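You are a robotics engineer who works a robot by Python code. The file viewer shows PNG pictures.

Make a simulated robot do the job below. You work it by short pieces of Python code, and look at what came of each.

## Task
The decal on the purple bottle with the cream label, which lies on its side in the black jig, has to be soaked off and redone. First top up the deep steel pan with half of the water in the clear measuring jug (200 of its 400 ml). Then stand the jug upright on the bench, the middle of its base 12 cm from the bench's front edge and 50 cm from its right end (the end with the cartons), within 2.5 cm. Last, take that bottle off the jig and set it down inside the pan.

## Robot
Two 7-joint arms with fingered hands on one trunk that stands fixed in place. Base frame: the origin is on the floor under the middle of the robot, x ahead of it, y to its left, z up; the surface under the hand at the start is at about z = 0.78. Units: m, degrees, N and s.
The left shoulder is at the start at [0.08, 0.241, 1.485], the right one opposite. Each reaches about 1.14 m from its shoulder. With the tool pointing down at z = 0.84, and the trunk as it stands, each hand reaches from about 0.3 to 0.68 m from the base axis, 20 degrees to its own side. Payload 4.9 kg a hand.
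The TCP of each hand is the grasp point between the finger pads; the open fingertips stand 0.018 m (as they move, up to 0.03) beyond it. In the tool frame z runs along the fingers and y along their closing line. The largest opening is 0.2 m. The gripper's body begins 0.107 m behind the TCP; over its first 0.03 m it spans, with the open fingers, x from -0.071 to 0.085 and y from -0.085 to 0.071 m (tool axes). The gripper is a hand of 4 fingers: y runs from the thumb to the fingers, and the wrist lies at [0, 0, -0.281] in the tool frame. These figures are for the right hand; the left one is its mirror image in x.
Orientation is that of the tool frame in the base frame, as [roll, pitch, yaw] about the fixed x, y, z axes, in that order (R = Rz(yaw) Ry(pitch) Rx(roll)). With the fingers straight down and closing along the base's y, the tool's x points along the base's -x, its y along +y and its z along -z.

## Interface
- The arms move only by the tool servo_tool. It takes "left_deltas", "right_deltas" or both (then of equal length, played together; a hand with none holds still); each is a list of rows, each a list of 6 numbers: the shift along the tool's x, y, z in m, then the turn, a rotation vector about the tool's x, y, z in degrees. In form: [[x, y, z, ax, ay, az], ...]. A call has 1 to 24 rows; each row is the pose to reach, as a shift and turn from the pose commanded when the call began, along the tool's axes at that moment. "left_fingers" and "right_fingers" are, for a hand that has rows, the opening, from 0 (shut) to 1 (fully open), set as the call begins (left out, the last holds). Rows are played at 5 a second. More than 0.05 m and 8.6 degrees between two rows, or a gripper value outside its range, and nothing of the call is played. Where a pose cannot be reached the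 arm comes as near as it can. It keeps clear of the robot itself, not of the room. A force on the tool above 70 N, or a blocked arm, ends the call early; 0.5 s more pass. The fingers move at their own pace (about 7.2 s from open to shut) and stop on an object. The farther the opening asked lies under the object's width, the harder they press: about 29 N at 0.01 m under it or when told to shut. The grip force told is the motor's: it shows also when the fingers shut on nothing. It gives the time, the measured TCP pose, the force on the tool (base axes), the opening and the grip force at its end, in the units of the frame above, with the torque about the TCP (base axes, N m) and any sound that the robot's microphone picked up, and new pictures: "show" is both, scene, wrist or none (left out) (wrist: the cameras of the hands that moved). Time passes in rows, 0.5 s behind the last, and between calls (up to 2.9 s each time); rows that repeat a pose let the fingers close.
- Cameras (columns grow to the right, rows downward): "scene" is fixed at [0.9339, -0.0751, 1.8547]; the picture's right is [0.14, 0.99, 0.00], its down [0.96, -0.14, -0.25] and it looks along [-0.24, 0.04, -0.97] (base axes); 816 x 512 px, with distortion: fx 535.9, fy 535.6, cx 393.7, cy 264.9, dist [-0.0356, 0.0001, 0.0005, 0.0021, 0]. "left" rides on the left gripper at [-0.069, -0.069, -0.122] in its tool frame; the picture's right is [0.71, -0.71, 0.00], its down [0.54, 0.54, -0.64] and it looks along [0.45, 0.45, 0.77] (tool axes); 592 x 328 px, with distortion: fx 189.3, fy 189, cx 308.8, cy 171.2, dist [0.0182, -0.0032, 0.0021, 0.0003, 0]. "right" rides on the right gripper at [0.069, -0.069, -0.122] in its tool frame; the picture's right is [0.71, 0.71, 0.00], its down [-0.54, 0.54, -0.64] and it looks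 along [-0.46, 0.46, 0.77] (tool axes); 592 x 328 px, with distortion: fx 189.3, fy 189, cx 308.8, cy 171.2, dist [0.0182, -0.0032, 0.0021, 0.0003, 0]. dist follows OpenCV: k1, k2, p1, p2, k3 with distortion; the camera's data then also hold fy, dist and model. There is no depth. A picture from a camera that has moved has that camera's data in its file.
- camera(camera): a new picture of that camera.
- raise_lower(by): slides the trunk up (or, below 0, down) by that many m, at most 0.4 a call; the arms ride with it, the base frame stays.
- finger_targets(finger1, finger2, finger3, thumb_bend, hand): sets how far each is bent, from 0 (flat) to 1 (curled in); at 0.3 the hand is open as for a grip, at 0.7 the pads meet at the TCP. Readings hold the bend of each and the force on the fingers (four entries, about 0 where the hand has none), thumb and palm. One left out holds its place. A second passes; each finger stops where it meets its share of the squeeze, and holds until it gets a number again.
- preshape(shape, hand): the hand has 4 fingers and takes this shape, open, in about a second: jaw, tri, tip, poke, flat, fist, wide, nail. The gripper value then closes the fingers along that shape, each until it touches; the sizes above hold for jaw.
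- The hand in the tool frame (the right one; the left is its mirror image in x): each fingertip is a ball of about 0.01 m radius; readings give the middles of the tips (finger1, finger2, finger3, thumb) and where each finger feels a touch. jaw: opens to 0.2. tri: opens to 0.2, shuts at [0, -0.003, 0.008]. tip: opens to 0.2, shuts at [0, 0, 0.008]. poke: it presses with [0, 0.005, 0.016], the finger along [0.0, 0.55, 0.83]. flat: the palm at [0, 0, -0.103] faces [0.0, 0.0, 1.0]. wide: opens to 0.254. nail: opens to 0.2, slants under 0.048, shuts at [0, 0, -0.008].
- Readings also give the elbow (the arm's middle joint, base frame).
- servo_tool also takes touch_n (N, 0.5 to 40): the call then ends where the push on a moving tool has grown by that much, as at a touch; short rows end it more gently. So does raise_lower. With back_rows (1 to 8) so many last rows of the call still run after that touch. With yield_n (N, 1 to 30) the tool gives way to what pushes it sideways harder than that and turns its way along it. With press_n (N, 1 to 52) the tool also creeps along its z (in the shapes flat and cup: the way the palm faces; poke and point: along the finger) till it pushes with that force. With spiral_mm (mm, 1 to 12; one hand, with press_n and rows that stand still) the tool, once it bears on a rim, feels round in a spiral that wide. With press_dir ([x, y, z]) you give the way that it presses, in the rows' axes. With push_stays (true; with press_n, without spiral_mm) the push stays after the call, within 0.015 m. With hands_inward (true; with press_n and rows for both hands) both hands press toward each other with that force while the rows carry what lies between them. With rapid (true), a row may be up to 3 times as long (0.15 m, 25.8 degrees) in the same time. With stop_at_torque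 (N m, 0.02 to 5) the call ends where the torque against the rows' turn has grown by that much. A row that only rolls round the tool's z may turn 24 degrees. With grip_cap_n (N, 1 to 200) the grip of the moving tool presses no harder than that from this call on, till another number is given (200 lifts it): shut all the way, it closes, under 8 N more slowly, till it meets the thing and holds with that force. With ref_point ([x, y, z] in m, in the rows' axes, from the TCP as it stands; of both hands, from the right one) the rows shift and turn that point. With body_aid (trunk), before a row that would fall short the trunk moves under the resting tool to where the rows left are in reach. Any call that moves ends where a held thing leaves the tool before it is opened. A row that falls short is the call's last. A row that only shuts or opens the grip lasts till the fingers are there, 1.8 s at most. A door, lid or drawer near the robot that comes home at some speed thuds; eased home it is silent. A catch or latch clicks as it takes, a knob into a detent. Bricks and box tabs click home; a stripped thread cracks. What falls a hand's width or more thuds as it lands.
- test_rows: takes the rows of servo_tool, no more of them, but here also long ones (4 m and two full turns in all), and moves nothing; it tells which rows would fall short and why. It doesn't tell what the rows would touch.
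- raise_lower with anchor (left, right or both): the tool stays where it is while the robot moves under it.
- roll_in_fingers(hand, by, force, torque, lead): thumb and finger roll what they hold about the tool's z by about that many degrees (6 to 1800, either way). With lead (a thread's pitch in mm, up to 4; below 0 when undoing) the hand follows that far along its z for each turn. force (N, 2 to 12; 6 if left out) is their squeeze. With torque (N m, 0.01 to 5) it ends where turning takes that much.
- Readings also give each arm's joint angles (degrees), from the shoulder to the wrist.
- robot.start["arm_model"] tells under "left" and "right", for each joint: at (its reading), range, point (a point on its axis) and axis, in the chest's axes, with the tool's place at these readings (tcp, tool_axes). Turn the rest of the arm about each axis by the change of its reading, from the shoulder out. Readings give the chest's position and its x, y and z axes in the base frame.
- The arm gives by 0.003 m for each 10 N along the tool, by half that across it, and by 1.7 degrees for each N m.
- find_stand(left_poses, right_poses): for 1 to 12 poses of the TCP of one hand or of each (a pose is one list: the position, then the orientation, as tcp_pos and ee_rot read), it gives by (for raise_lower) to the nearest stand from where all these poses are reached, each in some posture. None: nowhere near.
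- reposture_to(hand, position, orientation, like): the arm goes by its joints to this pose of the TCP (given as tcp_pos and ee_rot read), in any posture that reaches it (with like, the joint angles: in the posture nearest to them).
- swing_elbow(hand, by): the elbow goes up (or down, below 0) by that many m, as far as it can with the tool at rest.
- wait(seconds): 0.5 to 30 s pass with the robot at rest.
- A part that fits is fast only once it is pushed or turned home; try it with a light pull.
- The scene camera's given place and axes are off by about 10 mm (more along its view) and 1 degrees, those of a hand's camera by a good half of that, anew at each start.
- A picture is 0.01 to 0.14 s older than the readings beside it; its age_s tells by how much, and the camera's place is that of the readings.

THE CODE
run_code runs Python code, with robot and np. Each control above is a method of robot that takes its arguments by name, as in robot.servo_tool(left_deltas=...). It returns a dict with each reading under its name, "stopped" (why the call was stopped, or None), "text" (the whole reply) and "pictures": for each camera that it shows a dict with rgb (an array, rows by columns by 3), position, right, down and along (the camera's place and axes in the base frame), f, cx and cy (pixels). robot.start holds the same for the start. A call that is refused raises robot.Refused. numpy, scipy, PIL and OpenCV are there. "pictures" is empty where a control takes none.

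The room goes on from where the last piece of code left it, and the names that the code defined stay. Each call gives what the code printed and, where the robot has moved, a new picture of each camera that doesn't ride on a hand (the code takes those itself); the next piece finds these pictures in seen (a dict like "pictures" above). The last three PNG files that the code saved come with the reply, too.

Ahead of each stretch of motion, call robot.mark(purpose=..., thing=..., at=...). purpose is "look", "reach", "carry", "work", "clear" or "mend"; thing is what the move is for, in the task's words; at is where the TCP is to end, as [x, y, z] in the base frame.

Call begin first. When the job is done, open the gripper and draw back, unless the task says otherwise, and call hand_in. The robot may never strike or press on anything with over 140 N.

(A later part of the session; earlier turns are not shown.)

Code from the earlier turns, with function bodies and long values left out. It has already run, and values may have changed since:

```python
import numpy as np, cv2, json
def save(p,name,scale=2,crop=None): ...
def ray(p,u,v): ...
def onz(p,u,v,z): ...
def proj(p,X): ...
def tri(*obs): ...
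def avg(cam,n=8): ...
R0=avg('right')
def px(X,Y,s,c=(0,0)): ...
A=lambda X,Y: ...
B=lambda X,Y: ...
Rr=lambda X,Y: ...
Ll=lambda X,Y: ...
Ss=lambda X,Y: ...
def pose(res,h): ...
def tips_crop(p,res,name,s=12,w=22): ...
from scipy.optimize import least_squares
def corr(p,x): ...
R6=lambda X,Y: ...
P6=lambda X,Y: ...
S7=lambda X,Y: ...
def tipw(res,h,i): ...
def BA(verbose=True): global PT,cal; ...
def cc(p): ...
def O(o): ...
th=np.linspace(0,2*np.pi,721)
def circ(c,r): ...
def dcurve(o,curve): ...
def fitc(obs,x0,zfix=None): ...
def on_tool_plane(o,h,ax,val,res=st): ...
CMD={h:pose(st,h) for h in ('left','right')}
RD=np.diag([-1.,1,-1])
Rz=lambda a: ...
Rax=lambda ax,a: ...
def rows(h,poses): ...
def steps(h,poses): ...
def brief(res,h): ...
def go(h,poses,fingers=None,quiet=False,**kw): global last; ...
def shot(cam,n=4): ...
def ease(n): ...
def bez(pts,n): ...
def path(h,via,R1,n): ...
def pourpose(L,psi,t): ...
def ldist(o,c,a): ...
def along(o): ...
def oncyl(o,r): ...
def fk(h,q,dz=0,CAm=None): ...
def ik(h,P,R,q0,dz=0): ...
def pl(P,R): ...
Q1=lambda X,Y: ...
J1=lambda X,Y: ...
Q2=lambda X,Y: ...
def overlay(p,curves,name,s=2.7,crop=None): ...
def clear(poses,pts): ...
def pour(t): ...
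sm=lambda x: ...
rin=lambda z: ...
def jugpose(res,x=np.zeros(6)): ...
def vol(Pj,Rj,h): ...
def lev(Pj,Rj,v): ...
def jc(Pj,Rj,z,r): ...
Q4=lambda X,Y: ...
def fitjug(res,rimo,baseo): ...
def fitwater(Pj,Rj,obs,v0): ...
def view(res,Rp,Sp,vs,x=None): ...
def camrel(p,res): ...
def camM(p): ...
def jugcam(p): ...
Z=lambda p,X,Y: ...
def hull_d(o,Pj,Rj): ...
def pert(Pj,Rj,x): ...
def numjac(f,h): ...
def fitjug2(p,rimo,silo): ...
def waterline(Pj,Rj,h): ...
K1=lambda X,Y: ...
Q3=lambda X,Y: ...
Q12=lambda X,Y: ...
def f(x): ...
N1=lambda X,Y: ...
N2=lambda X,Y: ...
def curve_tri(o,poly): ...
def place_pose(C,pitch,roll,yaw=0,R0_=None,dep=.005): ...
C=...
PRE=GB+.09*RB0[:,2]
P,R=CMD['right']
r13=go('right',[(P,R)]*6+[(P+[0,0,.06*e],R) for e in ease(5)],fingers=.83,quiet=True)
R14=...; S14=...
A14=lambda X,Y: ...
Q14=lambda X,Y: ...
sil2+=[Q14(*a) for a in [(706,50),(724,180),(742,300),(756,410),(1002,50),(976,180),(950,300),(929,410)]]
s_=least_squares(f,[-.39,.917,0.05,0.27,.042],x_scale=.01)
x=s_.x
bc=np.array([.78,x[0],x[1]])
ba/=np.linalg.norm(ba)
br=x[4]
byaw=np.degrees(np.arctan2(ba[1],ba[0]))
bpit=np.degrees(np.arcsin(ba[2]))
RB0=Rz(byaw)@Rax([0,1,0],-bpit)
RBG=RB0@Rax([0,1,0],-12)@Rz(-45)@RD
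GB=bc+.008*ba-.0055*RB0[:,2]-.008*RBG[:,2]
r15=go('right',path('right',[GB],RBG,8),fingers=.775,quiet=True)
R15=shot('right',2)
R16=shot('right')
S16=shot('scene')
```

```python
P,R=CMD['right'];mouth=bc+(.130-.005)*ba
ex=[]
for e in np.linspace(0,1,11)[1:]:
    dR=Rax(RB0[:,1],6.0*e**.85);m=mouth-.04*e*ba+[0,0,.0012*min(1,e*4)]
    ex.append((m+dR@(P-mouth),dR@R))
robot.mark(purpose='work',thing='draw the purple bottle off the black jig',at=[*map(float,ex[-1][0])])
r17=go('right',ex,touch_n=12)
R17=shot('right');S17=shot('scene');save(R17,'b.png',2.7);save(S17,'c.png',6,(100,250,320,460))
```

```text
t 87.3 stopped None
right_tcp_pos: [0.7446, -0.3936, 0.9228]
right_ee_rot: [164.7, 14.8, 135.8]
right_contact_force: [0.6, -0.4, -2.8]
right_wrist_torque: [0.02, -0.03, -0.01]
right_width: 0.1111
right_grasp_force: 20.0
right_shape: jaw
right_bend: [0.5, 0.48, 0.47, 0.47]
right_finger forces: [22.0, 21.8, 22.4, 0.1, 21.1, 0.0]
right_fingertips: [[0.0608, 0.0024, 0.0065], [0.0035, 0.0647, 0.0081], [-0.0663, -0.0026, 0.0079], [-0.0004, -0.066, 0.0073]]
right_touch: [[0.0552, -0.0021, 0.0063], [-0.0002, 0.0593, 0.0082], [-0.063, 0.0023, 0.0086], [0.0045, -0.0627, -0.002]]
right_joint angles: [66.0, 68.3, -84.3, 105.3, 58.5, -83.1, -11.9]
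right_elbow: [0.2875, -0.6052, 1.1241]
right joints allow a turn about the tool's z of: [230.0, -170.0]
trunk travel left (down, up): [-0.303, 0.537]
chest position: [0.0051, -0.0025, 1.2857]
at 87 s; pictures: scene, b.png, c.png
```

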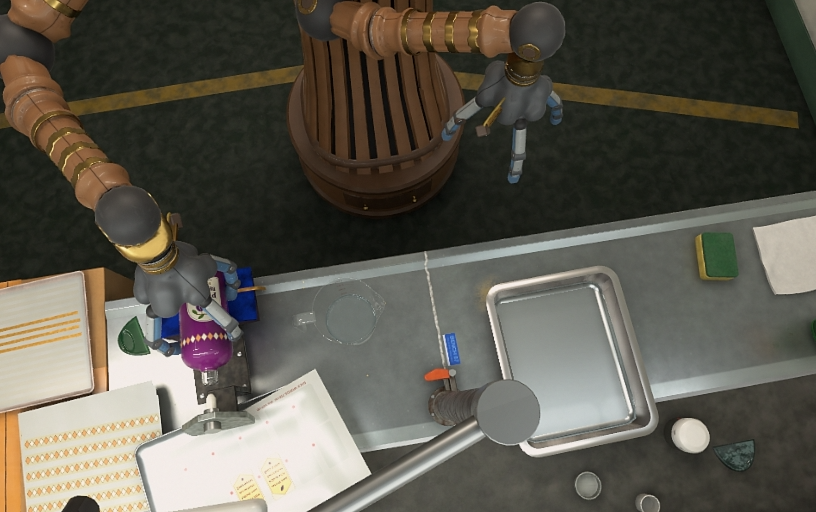

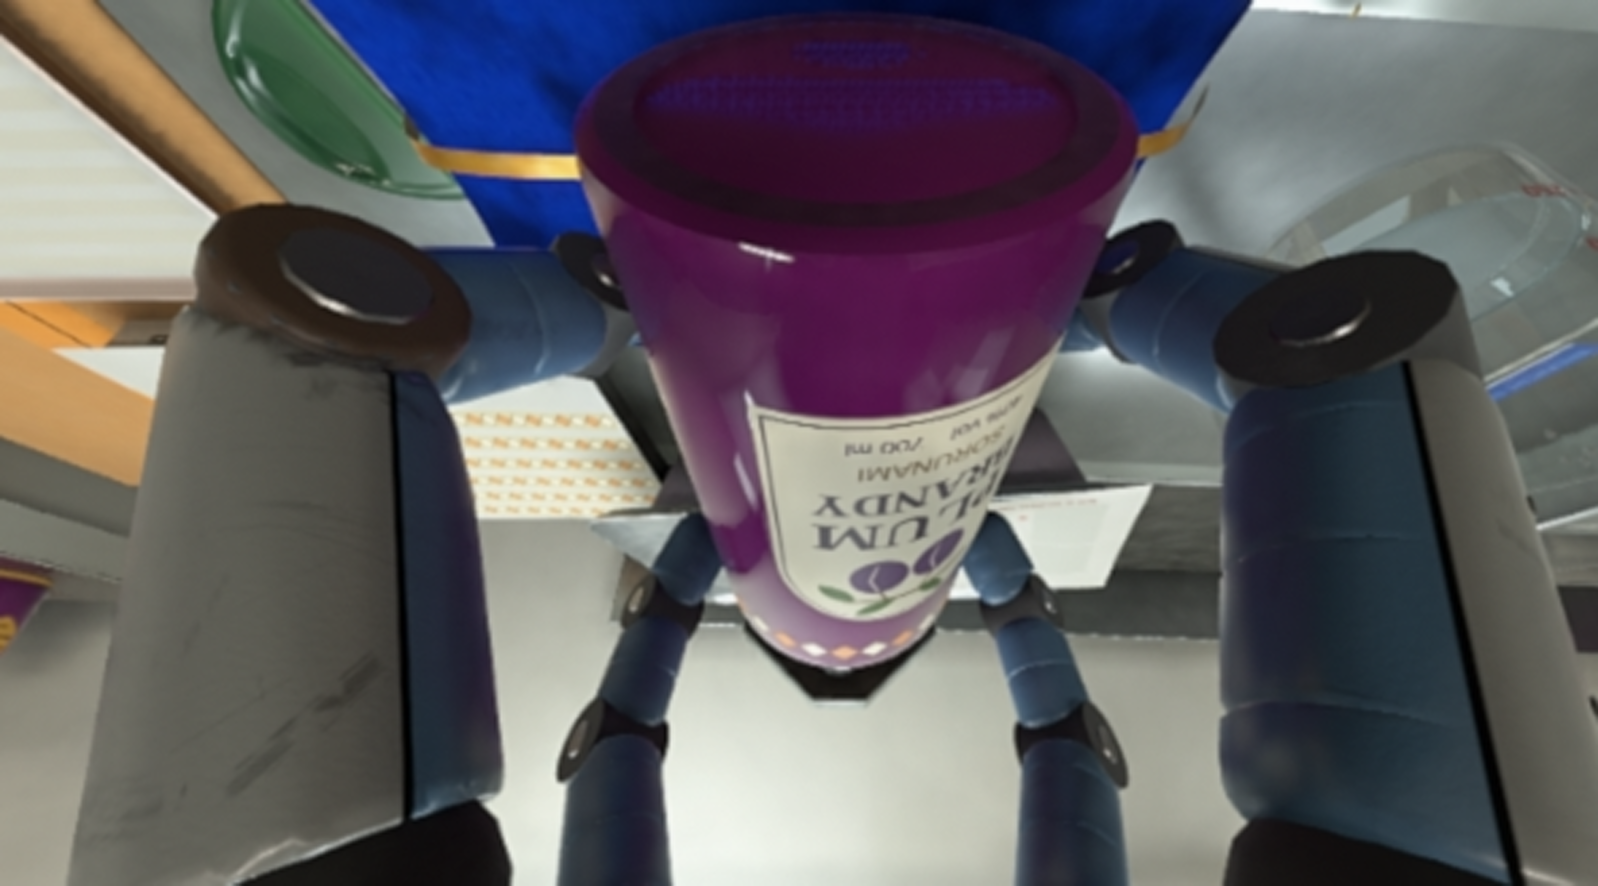

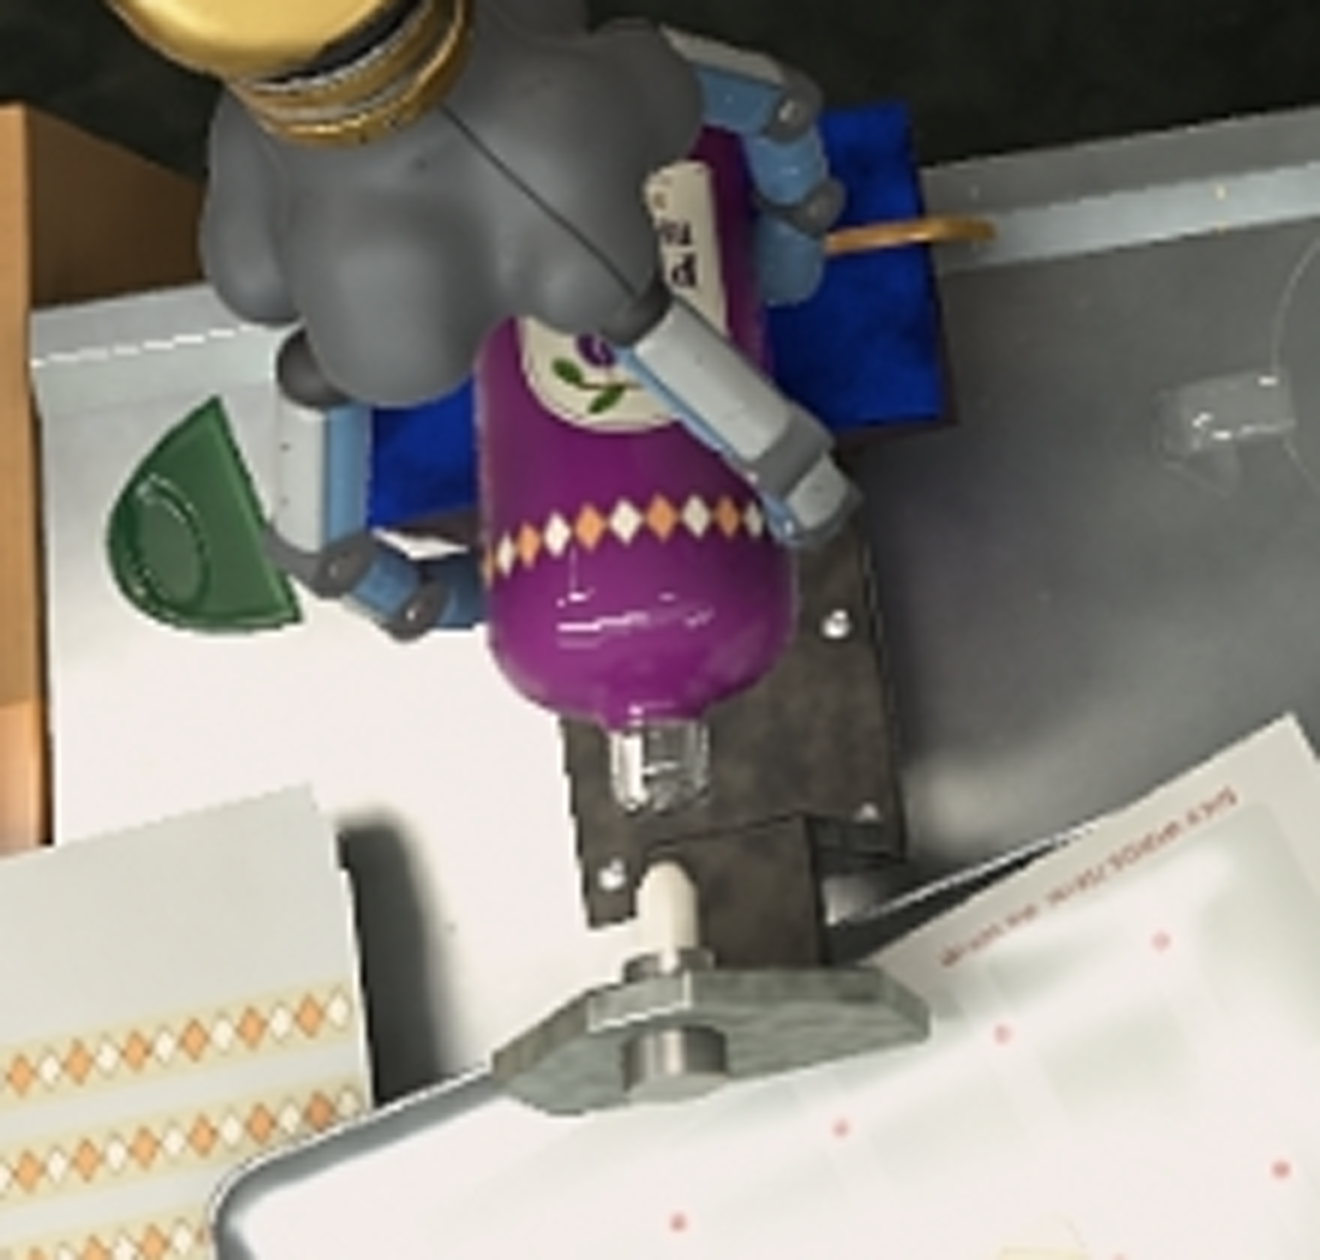

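```python
Q17=lambda X,Y:(R17,*px(X,Y,2.7));B17=lambda X,Y:(S17,*px(X,Y,6,(100,250)))
sil3=[Q17(*a) for a in [(590,215),(640,335),(675,440),(720,555),(1128,200),(1062,335),(1020,440),(968,550)]]+[B17(*a) for a in [(476,400),(484,560),(489,640),(757,250),(770,350),(794,620)]]
def f3(x):
    c=np.array([.74,x[0],x[1]]);a=np.array([1,x[2],x[3]]);a/=np.linalg.norm(a)
    return [ldist(o,c,a)-.0418 for o in sil3]
s_=least_squares(f3,[-.39,.917,0.05,0.15],x_scale=.01);x=s_.x;print(x,s_.fun.round(4))
bc0,ba0=bc.copy(),ba.copy()
bc=np.array([.74,x[0],x[1]]);ba=np.array([1,x[2],x[3]]);ba/=np.linalg.norm(ba)
sb=oncyl(Q17(860,250),.0418);print('pitch',np.degrees(np.arcsin(ba[2])),'base',sb,'mouth',along(B17(660,805)))
P,R=pose(r17,'right');RB=Rz(np.degrees(np.arctan2(ba[1],ba[0])))@Rax([0,1,0],-np.degrees(np.arcsin(ba[2])))
base=bc+(sb-.002)*ba
RTB=R.T@RB;PTB=R.T@(base-P);print('rel pitch',np.degrees(np.arcsin(RTB[2,0])),'tcp in bottle',RB.T@(P-base))
tips=np.array(r17['right_fingertips']);print((P+tips@R.T-base)@RB)
def bpose(base,roll,pitch=0,yaw=0):
    Rb=Rz(yaw)@Rax([0,1,0],-pitch)@Rax([1,0,0],roll);Rt=Rb@RTB.T;return np.array(base)-Rt@PTB,Rt
# pan again with all views
print('pan far-right corner',*tri(O(P6(640,1275)),O(Q1(1087,512)),O(Q2(1177,697))))
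print('pan corner near-left',*tri(O(P6(1150,178)),O(C(998,968))))
print('pan floor far-left',*tri(O(P6(1255,1060)),O(C(460,1056)),O(Q1(1280,468))))
for n,o in dict(a=P6(490,380),b=P6(1020,278)).items(): print('floor',n,onz(*O(o),.78))
for n,o in dict(a=P6(490,318),b=P6(1040,203),c=P6(447,400),d=P6(552,830)).items(): print('rim inner',n,onz(*O(o),.84))
Pp,Rp=bpose([.80,.24,.8205],8);print(Pp,Rp[:,2],Pp+tips@Rp.T)
```

```text
[-0.3953  0.9214  0.0569  0.1457] [ 0.0006  0.      0.001   0.0009  0.0001 -0.0006  0.0003 -0.0003 -0.0009 -0.      0.0002  0.0007  0.0014  0.0001]
pitch 8.274978699939528 base -0.08261309816277301 mouth 0.12515900992675222
rel pitch 12.887320277098407 tcp in bottle [0.0895 0.0014 0.0008]
[[ 0.051   0.0464 -0.0149]
 [ 0.1338  0.0493  0.0024]
 [ 0.1347 -0.0476  0.0032]
 [ 0.0455 -0.0452 -0.0166]]
pan far-right corner [1.0698 0.137  0.841 ] [0.0012, 0.0012, 0.0018]
Traceback (most recent call last):
  File "code35", line 19, in <module>
    print('pan corner near-left',*tri(O(P6(1150,178)),O(C(998,968))))
                                                        ~^^^^^^^^^
TypeError: 'list' object is not callable
at 87 s; pictures: none, as the robot has not moved
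```

```python
C=lambda X,Y:(R0,*px(X,Y,8,(310,120)))
print('pan floor far-left',*tri(O(P6(1255,1060)),O(C(460,1056)),O(Q1(1280,468))))
for n,o in dict(a=P6(490,380),b=P6(1020,278)).items(): print('floor',n,onz(*O(o),.78))
for n,o in dict(a=P6(490,318),b=P6(1040,203),c=P6(447,400),d=P6(552,830)).items(): print('rim inner',n,onz(*O(o),.84))
BASE=np.array([.797,.238,.8205])
Pp,Rp=bpose(BASE,8,1.0);print(Pp,Rp[:,2],'\n',Pp+tips@Rp.T)
H=.125
P,R=CMD['right']
car=path('right',[P+[-.02,0,.17],[.71,-.33,1.05],[.71,-.05,1.02],[.76,.15,1.02],Pp+[-.02,0,H+.06],Pp+[0,0,H]],Rp,24)
print(steps('right',car))
bp=np.vstack([np.stack([np.full(37,s),r*np.cos(th[::20]),r*np.sin(th[::20])],1) for s,r in ((0,.042),(.04,.042),(.08,.042),(.12,.042),(.16,.042),(.21,.015))])@RTB.T+PTB
bp=np.vstack([bp,circ([0,0,-.055],.1)[::180],circ([0,0,.018],.075)[::180],[[.08,-.08,-.122]]])
jr=circ([.772,-.144,.925],.06)[::10];jr=np.vstack([jr,[[.772,-.235,.92],[.772,-.07,.925]]]);peg=np.array([bc0+.1*ba0,[.912,-.386,.974]])
for q,r in car:
    W=q+bp@r.T
    print(q.round(3),'low %.3f jug %.3f peg %.3f post %.3f'%(W[:,2].min(),np.linalg.norm(W[:,None]-jr,axis=2).min(),np.linalg.norm(W[:,None]-peg,axis=2).min(),np.linalg.norm(W[:,:2]-[.962,.02],axis=1).min()-.025))
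print(robot.test_rows(right_deltas=rows('right',car))['text'])
for hh in (.1,.08,.06,.04,0): print(hh,robot.test_rows(right_deltas=rows('right',car[1::2]+[(Pp+[0,0,hh],Rp)]))['text'].split('\n')[0],ik('right',Pp+[0,0,hh],Rp,np.array([-13,83,-92,41,70,-70,-20.]),-.2))
```

```text
pan floor far-left [1.0447 0.3609 0.7899] [0.0006, 0.0018, 0.0022]
floor a [0.7845 0.1644 0.78  ]
floor b [0.7794 0.3525 0.78  ]
rim inner a [0.7731 0.155  0.84  ]
rim inner b [0.7649 0.3412 0.84  ]
rim inner c [0.7972 0.1357 0.84  ]
rim inner d [0.9356 0.1402 0.84  ]
[0.8864 0.2393 0.823 ] [ 0.2399  0.1326 -0.9617] 
 [[0.8481 0.286  0.8131]
 [0.9306 0.2865 0.8321]
 [0.9318 0.1904 0.8194]
 [0.8429 0.1956 0.7985]]
(np.float64(0.0506116124326617), np.float64(0.7134069350408283))
[ 0.744 -0.394  0.927] low 0.872 jug 0.106 peg 0.018 post 0.358
[ 0.743 -0.394  0.937] low 0.882 jug 0.107 peg 0.013 post 0.359
[ 0.741 -0.393  0.953] low 0.899 jug 0.110 peg 0.018 post 0.359
[ 0.738 -0.39   0.975] low 0.921 jug 0.116 peg 0.037 post 0.358
[ 0.733 -0.38   1.001] low 0.947 jug 0.123 peg 0.063 post 0.352
[ 0.728 -0.357  1.024] low 0.970 jug 0.121 peg 0.085 post 0.335
[ 0.724 -0.321  1.036] low 0.983 jug 0.106 peg 0.109 post 0.307
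[ 0.723 -0.279  1.04 ] low 0.988 jug 0.090 peg 0.135 post 0.275
[ 0.724 -0.234  1.04 ] low 0.989 jug 0.080 peg 0.165 post 0.239
[ 0.727 -0.186  1.038] low 0.987 jug 0.070 peg 0.199 post 0.196
[ 0.732 -0.137  1.035] low 0.985 jug 0.068 peg 0.235 post 0.153
[ 0.739 -0.087  1.031] low 0.981 jug 0.063 peg 0.275 post 0.112
[ 0.748 -0.037  1.027] low 0.978 jug 0.067 peg 0.317 post 0.077
[0.759 0.011 1.022] low 0.974 jug 0.085 peg 0.355 post 0.056
[0.773 0.057 1.018] low 0.970 jug 0.105 peg 0.392 post 0.047
[0.788 0.1   1.013] low 0.966 jug 0.133 peg 0.427 post 0.059
[0.804 0.138 1.007] low 0.960 jug 0.165 peg 0.460 post 0.084
[0.822 0.171 1.   ] low 0.954 jug 0.196 peg 0.488 post 0.087
[0.84  0.198 0.992] low 0.947 jug 0.216 peg 0.512 post 0.095
[0.857 0.219 0.983] low 0.938 jug 0.230 peg 0.530 post 0.104
[0.871 0.232 0.971] low 0.926 jug 0.239 peg 0.541 post 0.112
[0.881 0.238 0.96 ] low 0.915 jug 0.242 peg 0.546 post 0.115
[0.885 0.239 0.951] low 0.907 jug 0.242 peg 0.547 post 0.116
[0.886 0.239 0.948] low 0.904 jug 0.242 peg 0.547 post 0.116
every row is in reach
right fingertips at the last pose, as now bent (base frame): [[0.849, 0.286, 0.936], [0.931, 0.286, 0.955], [0.933, 0.189, 0.943], [0.843, 0.196, 0.922]]
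0.1 right hand would fall short: row 13 (row 13: the arm is stretched; short by 0.012 m and 0.0 degrees; the last pose is in reach with the trunk moved by -0.05 m; with body_aid the robot looks for a place from which the rows are in reach) (array([-25.594 ,  83.1573, -82.881 ,  11.0951,  79.4013, -68.5265,  -6.5478]), np.float64(2.7559899684888656))
0.08 right hand would fall short: row 13 (row 13: the arm is stretched; short by 0.033 m and 0.0 degrees; the last pose is in reach with the trunk moved by -0.05 m; with body_aid the robot looks for a place from which the rows are in reach) (array([-25.5922,  81.8382, -83.1722,  11.06  ,  79.3866, -66.9406,  -6.4803]), np.float64(4.5227683898147))
0.06 right hand would fall short: row 13 (row 13: the arm is stretched; short by 0.054 m and 0.0 degrees; the last pose is in reach with the trunk moved by -0.1 m; with body_aid the robot looks for a place from which the rows are in reach) (array([-25.5806,  80.5085, -83.3769,  11.041 ,  79.2719, -65.3203,  -6.3972]), np.float64(6.646764670231937))
0.04 right hand would fall short: row 13 (row 13: the arm is stretched; short by 0.074 m and 0.0 degrees; the last pose is in reach with the trunk moved by -0.1 m; with body_aid the robot looks for a place from which the rows are in reach) (array([-25.5609,  79.1819, -83.6322,  11.0311,  79.1933, -63.6533,  -6.2983]), np.float64(9.132206575952587))
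0 right hand would fall short: row 13 (row 13: the arm is stretched; short by 0.114 m and 0.0 degrees; the last pose is in reach with the trunk moved by -0.15 m; with body_aid the robot looks for a place from which the rows are in reach) (array([-25.5084,  76.5192, -84.0495,  11.0208,  78.9021, -60.2104,  -6.0646]), np.float64(15.205775777561131))
at 87 s; pictures: scene
```

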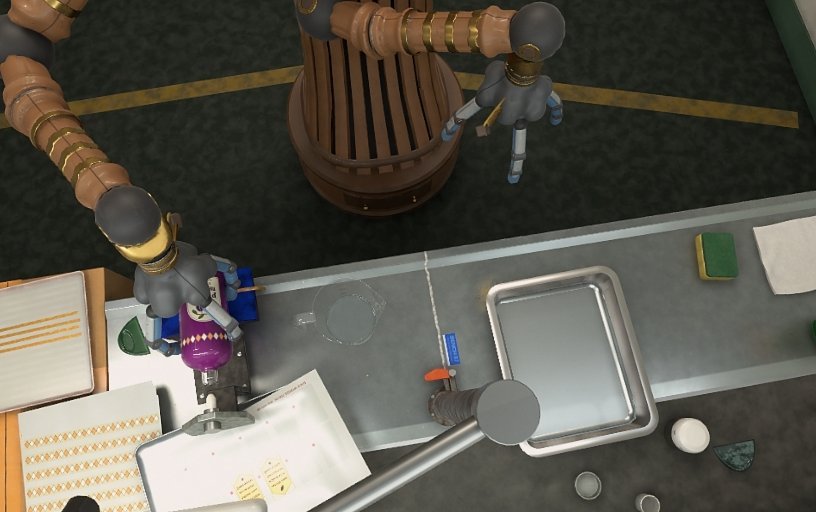

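```python
BASE=np.array([.795,.238,.8205]);Pp,Rp=bpose(BASE,8.5,1.2);H=.155
ease0=ease
ease=lambda n:(lambda v:np.cumsum(v)/v.sum())(np.minimum(1,np.sin(np.pi*(np.arange(n)+.5)/n)*1.25))
car=path('right',[P+[-.04,0,.17],[.70,-.33,1.045],[.70,-.05,1.02],[.72,.17,1.02],Pp+[-.04,0,H+.04],Pp+[0,0,H]],Rp,24)
ease=ease0
W=np.vstack([q+bp@r.T for q,r in car])
cl=(np.linalg.norm(W[:,None]-jr,axis=2).min(),np.linalg.norm(W[:,None]-peg,axis=2).min(),np.linalg.norm(W[:,:2]-[.962,.02],axis=1).min()-.025)
t=robot.test_rows(right_deltas=rows('right',car))['text'];print(steps('right',car),cl,t)
if 'every row is in reach' in t and cl[0]>.04 and cl[2]>.04:
    robot.mark(purpose='carry',thing='purple bottle into the deep steel pan',at=[*map(float,Pp)])
    r18=go('right',car)
    R18=shot('right');S18=shot('scene')
    P,R=pose(r18,'right');foot=P+bp@R.T-[0,0,H]
    overlay(R18,[foot],'a.png',2.7);overlay(S18,[foot],'b.png',5,(440,220,720,480))
```

```text
(np.float64(0.0446932141279183), np.float64(0.6387052771632922)) (np.float64(0.06587066889906833), np.float64(0.01437244658848567), np.float64(0.071312351329196)) every row is in reach
right fingertips at the last pose, as now bent (base frame): [[0.847, 0.286, 0.966], [0.929, 0.286, 0.986], [0.931, 0.19, 0.973], [0.841, 0.196, 0.952]]
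t 92.7 stopped None
right_tcp_pos: [0.8868, 0.2426, 0.9767]
right_ee_rot: [164.5, 3.9, 133.3]
right_contact_force: [0.1, 0.4, -4.6]
right_wrist_torque: [0.01, -0.03, 0.01]
right_width: 0.1111
right_grasp_force: 20.2
right_shape: jaw
right_bend: [0.5, 0.48, 0.47, 0.47]
right_finger forces: [22.2, 21.7, 22.8, 0.0, 21.4, 0.0]
right_fingertips: [[0.0596, 0.0035, 0.0074], [0.0035, 0.0647, 0.0081], [-0.0663, -0.0026, 0.0079], [-0.0003, -0.066, 0.0082]]
right_touch: [[0.0562, -0.0017, 0.0056], [0.0, 0.0591, 0.008], [-0.0629, 0.0007, 0.0093], [0.0039, -0.0639, -0.0018]]
right_joint angles: [-19.9, 84.0, -72.1, 24.7, 67.2, -76.1, -0.2]
right_elbow: [0.4863, -0.0528, 1.2495]
right joints allow a turn about the tool's z of: [170.0, -170.0]
trunk travel left (down, up): [-0.303, 0.537]
chest position: [0.0075, 0.0007, 1.2852]
at 93 s; pictures: scene, a.png, b.png
```

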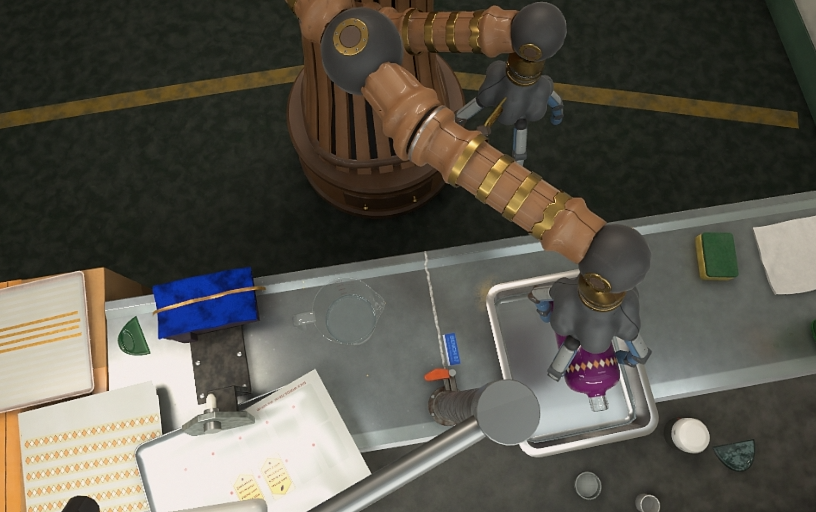

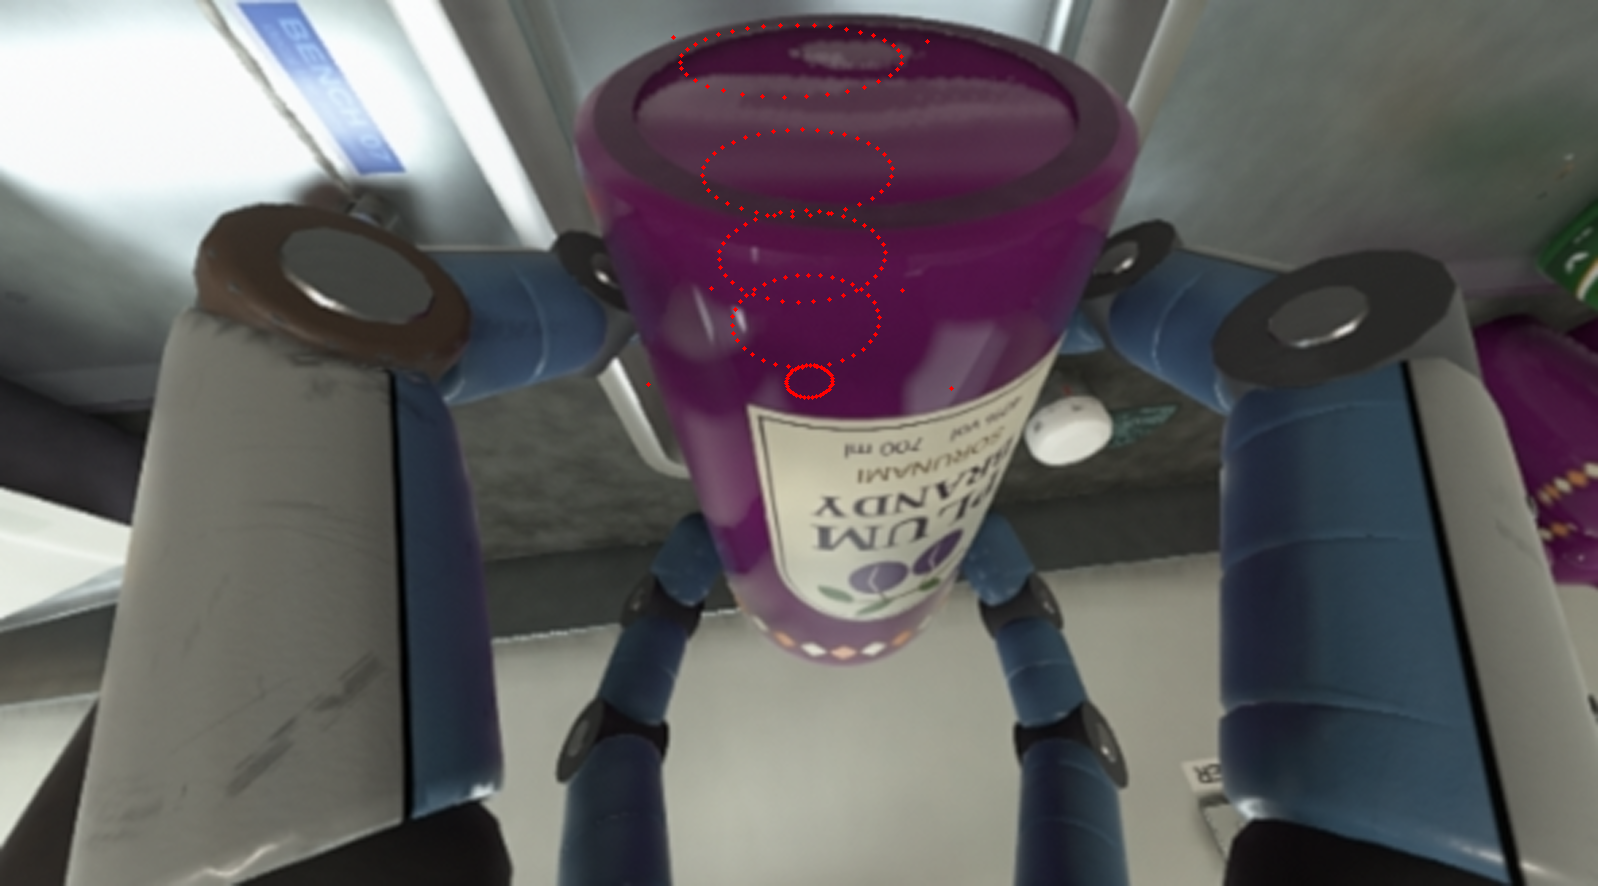

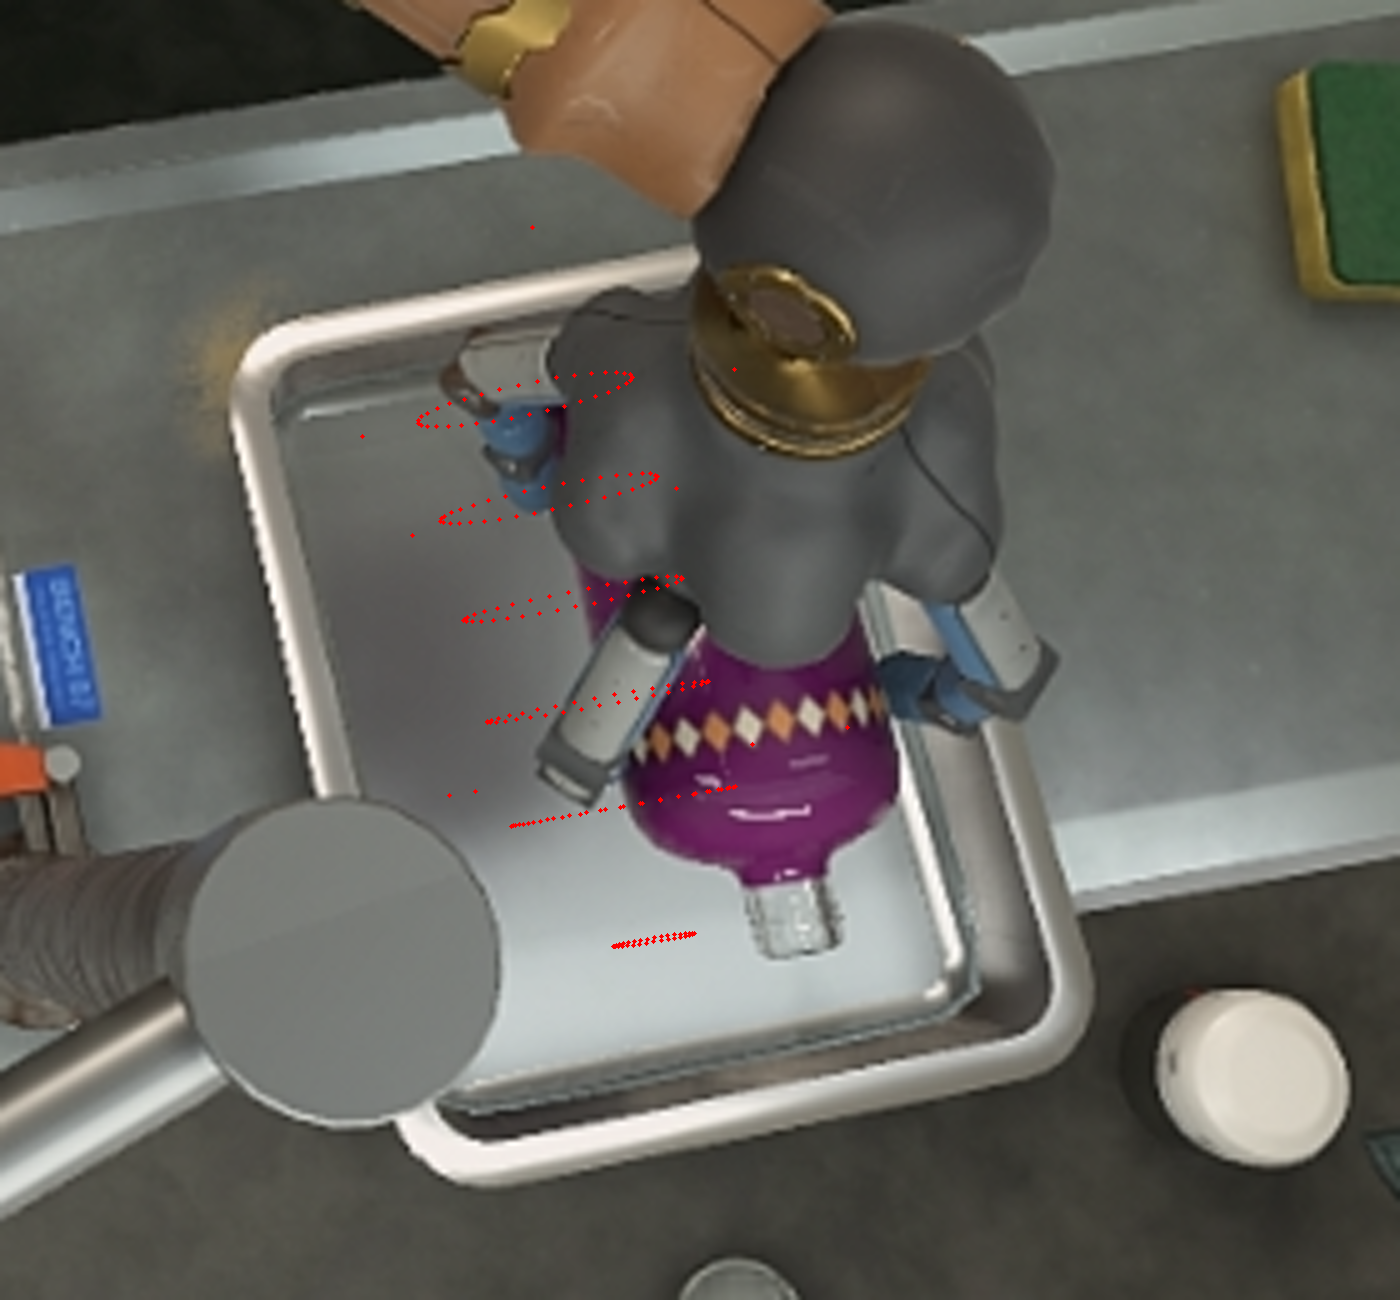

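```python
r19=robot.raise_lower(by=-.125);print(r19['stopped'],r19['right_tcp_pos'],r19['right_contact_force'],r19['left_tcp_pos'],r19['left_contact_force'])
if not r19['stopped']:
    r20=robot.raise_lower(by=-.04,touch_n=4);brief(r20,'right')
    CMD={h:pose(r20,h) for h in CMD}
R20=shot('right',2);S20=shot('scene',2);save(R20,'a.png',2.7);save(S20,'b.png',5,(440,220,720,480))
```

```text
None [0.8873, 0.2424, 0.8518] [-0.4, -0.2, -5.1] [0.4489, 0.2148, 0.7741] [-0.1, -0.5, 0.6]
t 97.1 stopped the force on the tool changed by as much as was asked; the commanded pose is now the measured one
right_tcp_pos: [0.8856, 0.2419, 0.8286]
right_ee_rot: [164.4, 4.0, 132.9]
right_contact_force: [-0.4, -0.5, -4.6]
right_wrist_torque: [-0.03, -0.05, 0.01]
right_width: 0.1061
right_grasp_force: 20.0
right_shape: jaw
right_bend: [0.51, 0.49, 0.48, 0.48]
right_finger forces: [18.6, 16.3, 17.2, 0.0, 17.7, 0.1]
right_fingertips: [[0.0593, 0.0073, 0.0069], [0.0057, 0.0618, 0.0068], [-0.0642, -0.0069, 0.0073], [-0.0008, -0.0616, 0.0068]]
right_touch: [[0.0542, 0.0025, 0.0058], [0.003, 0.0573, 0.008], [-0.0592, -0.0023, 0.0076], [0.004, -0.059, -0.0008]]
right_joint angles: [-20.3, 84.0, -71.4, 24.0, 66.5, -76.2, 0.0]
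right_elbow: [0.4838, -0.0494, 1.1021]
trunk travel left (down, up): [-0.154, 0.686]
chest position: [0.0048, 0.0009, 1.1363]
stopped: the force on the tool changed by as much as was asked; the commanded pose is now the measured one
at 97 s; pictures: scene, a.png, b.png
```

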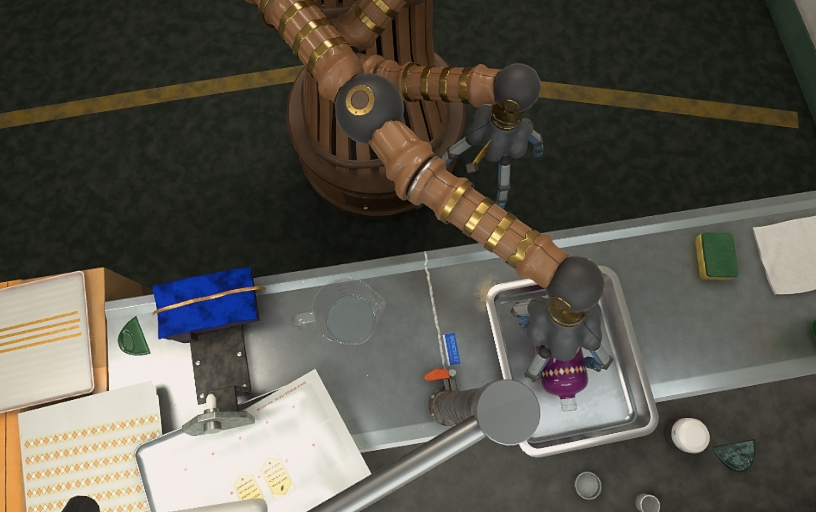

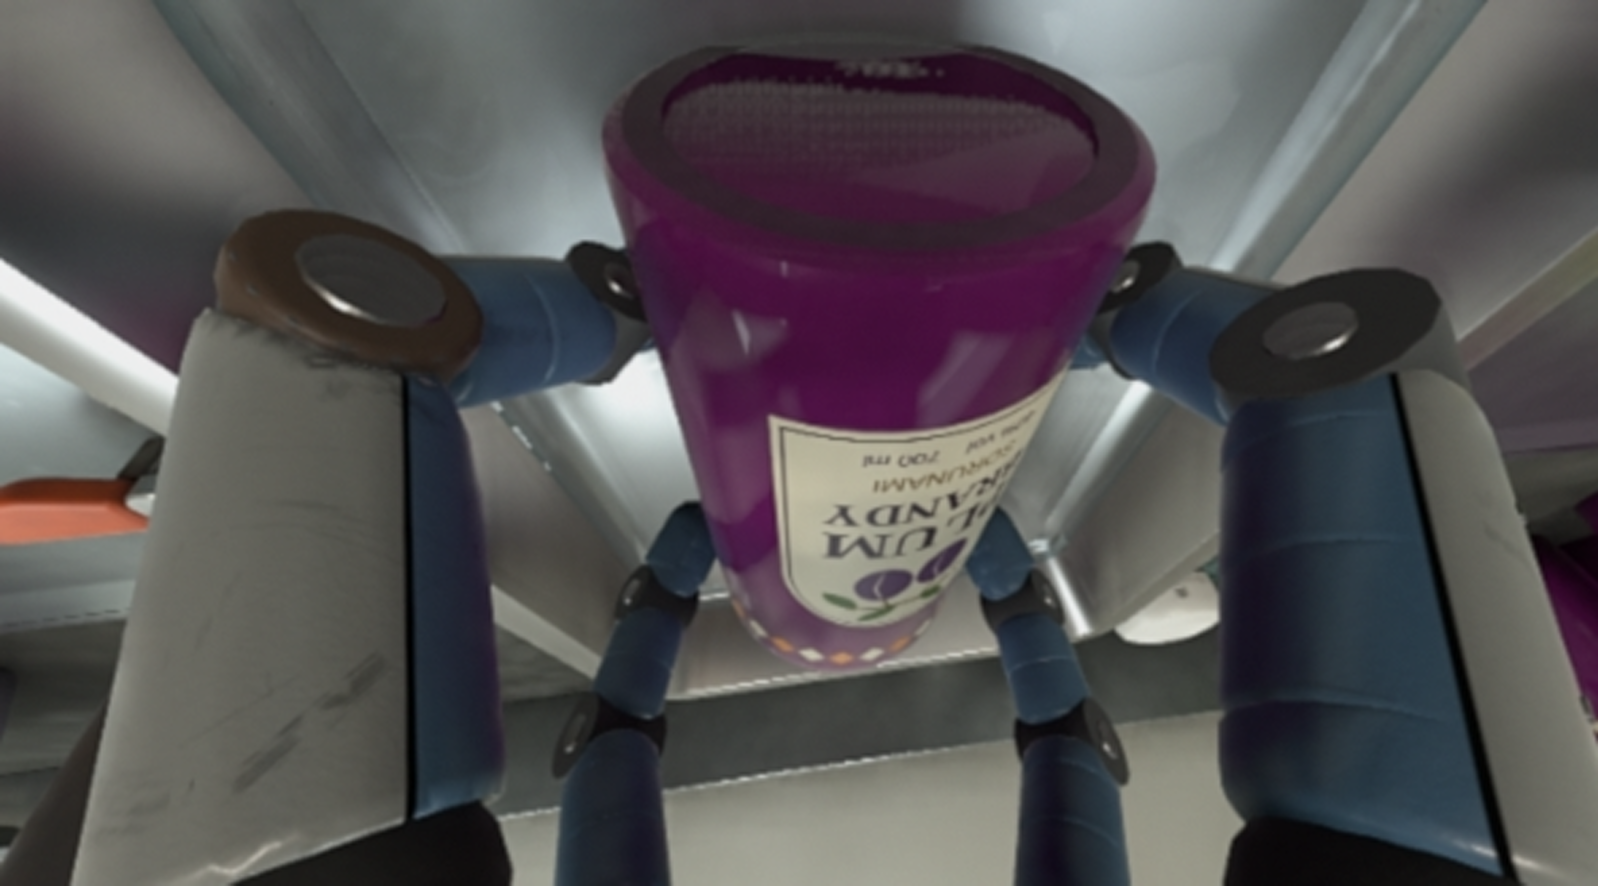

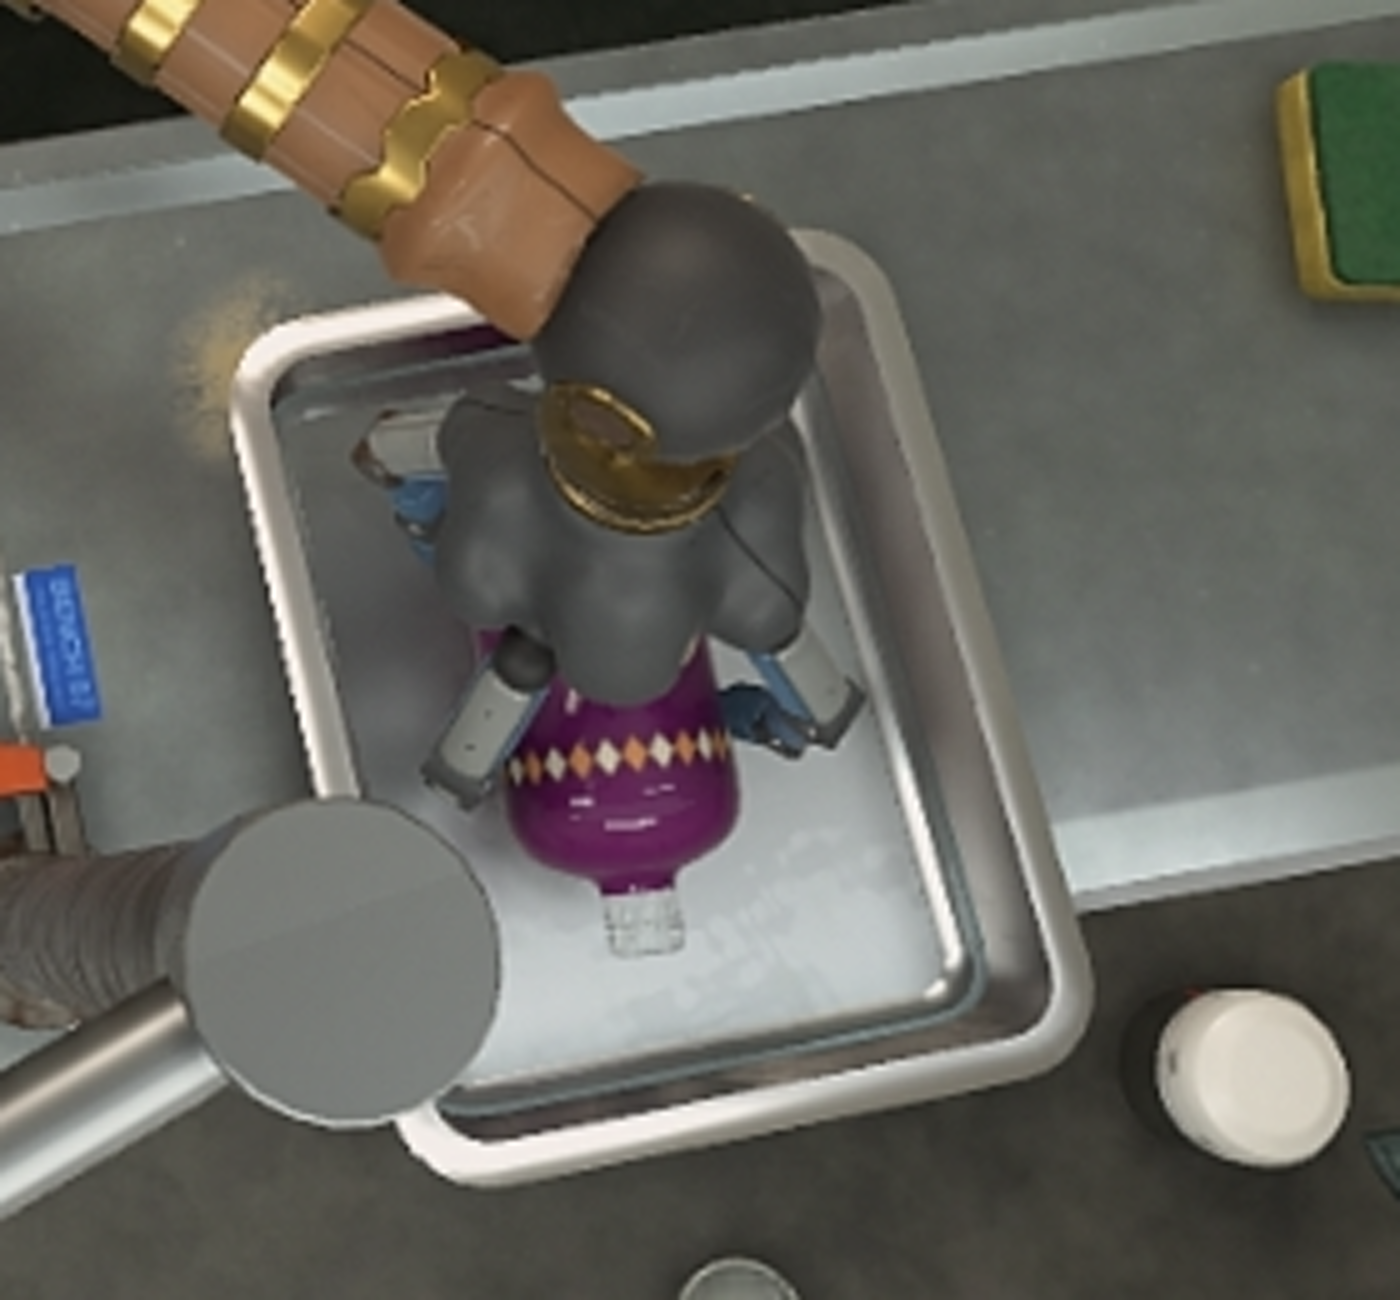

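```python
r21=robot.raise_lower(by=-.014,touch_n=4);brief(r21,'right')
CMD={h:pose(r21,h) for h in CMD}
R21=shot('right',2);save(R21,'a.png',2.7)
P,R=CMD['right'];print(P+np.array(r21['right_fingertips'])@R.T)
```

```text
t 98.2 stopped the force on the tool changed by as much as was asked; the commanded pose is now the measured one
right_tcp_pos: [0.8876, 0.2416, 0.8283]
right_ee_rot: [164.0, 4.1, 132.8]
right_contact_force: [0.0, -0.4, -2.2]
right_wrist_torque: [-0.01, -0.14, -0.01]
right_width: 0.1046
right_grasp_force: 16.8
right_shape: jaw
right_bend: [0.5, 0.49, 0.49, 0.49]
right_finger forces: [17.3, 15.0, 15.8, 0.1, 16.4, 0.0]
right_fingertips: [[0.0595, 0.0081, 0.0075], [0.0066, 0.0625, 0.0082], [-0.0629, -0.0075, 0.0062], [-0.0005, -0.0618, 0.0082]]
right_touch: [[0.0548, 0.003, 0.0057], [0.0018, 0.0566, 0.0083], [-0.059, -0.0032, 0.0066], [0.0035, -0.0595, -0.0001]]
right_joint angles: [-19.5, 83.5, -70.5, 25.9, 64.9, -76.4, 0.9]
right_elbow: [0.4851, -0.0559, 1.0976]
trunk travel left (down, up): [-0.151, 0.689]
chest position: [0.0063, -0.0012, 1.1338]
stopped: the force on the tool changed by as much as was asked; the commanded pose is now the measured one
[[0.8547 0.2916 0.8191]
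 [0.9284 0.2893 0.8371]
 [0.9266 0.1914 0.8248]
 [0.8472 0.2011 0.8035]]
at 98 s; pictures: scene, a.png
```

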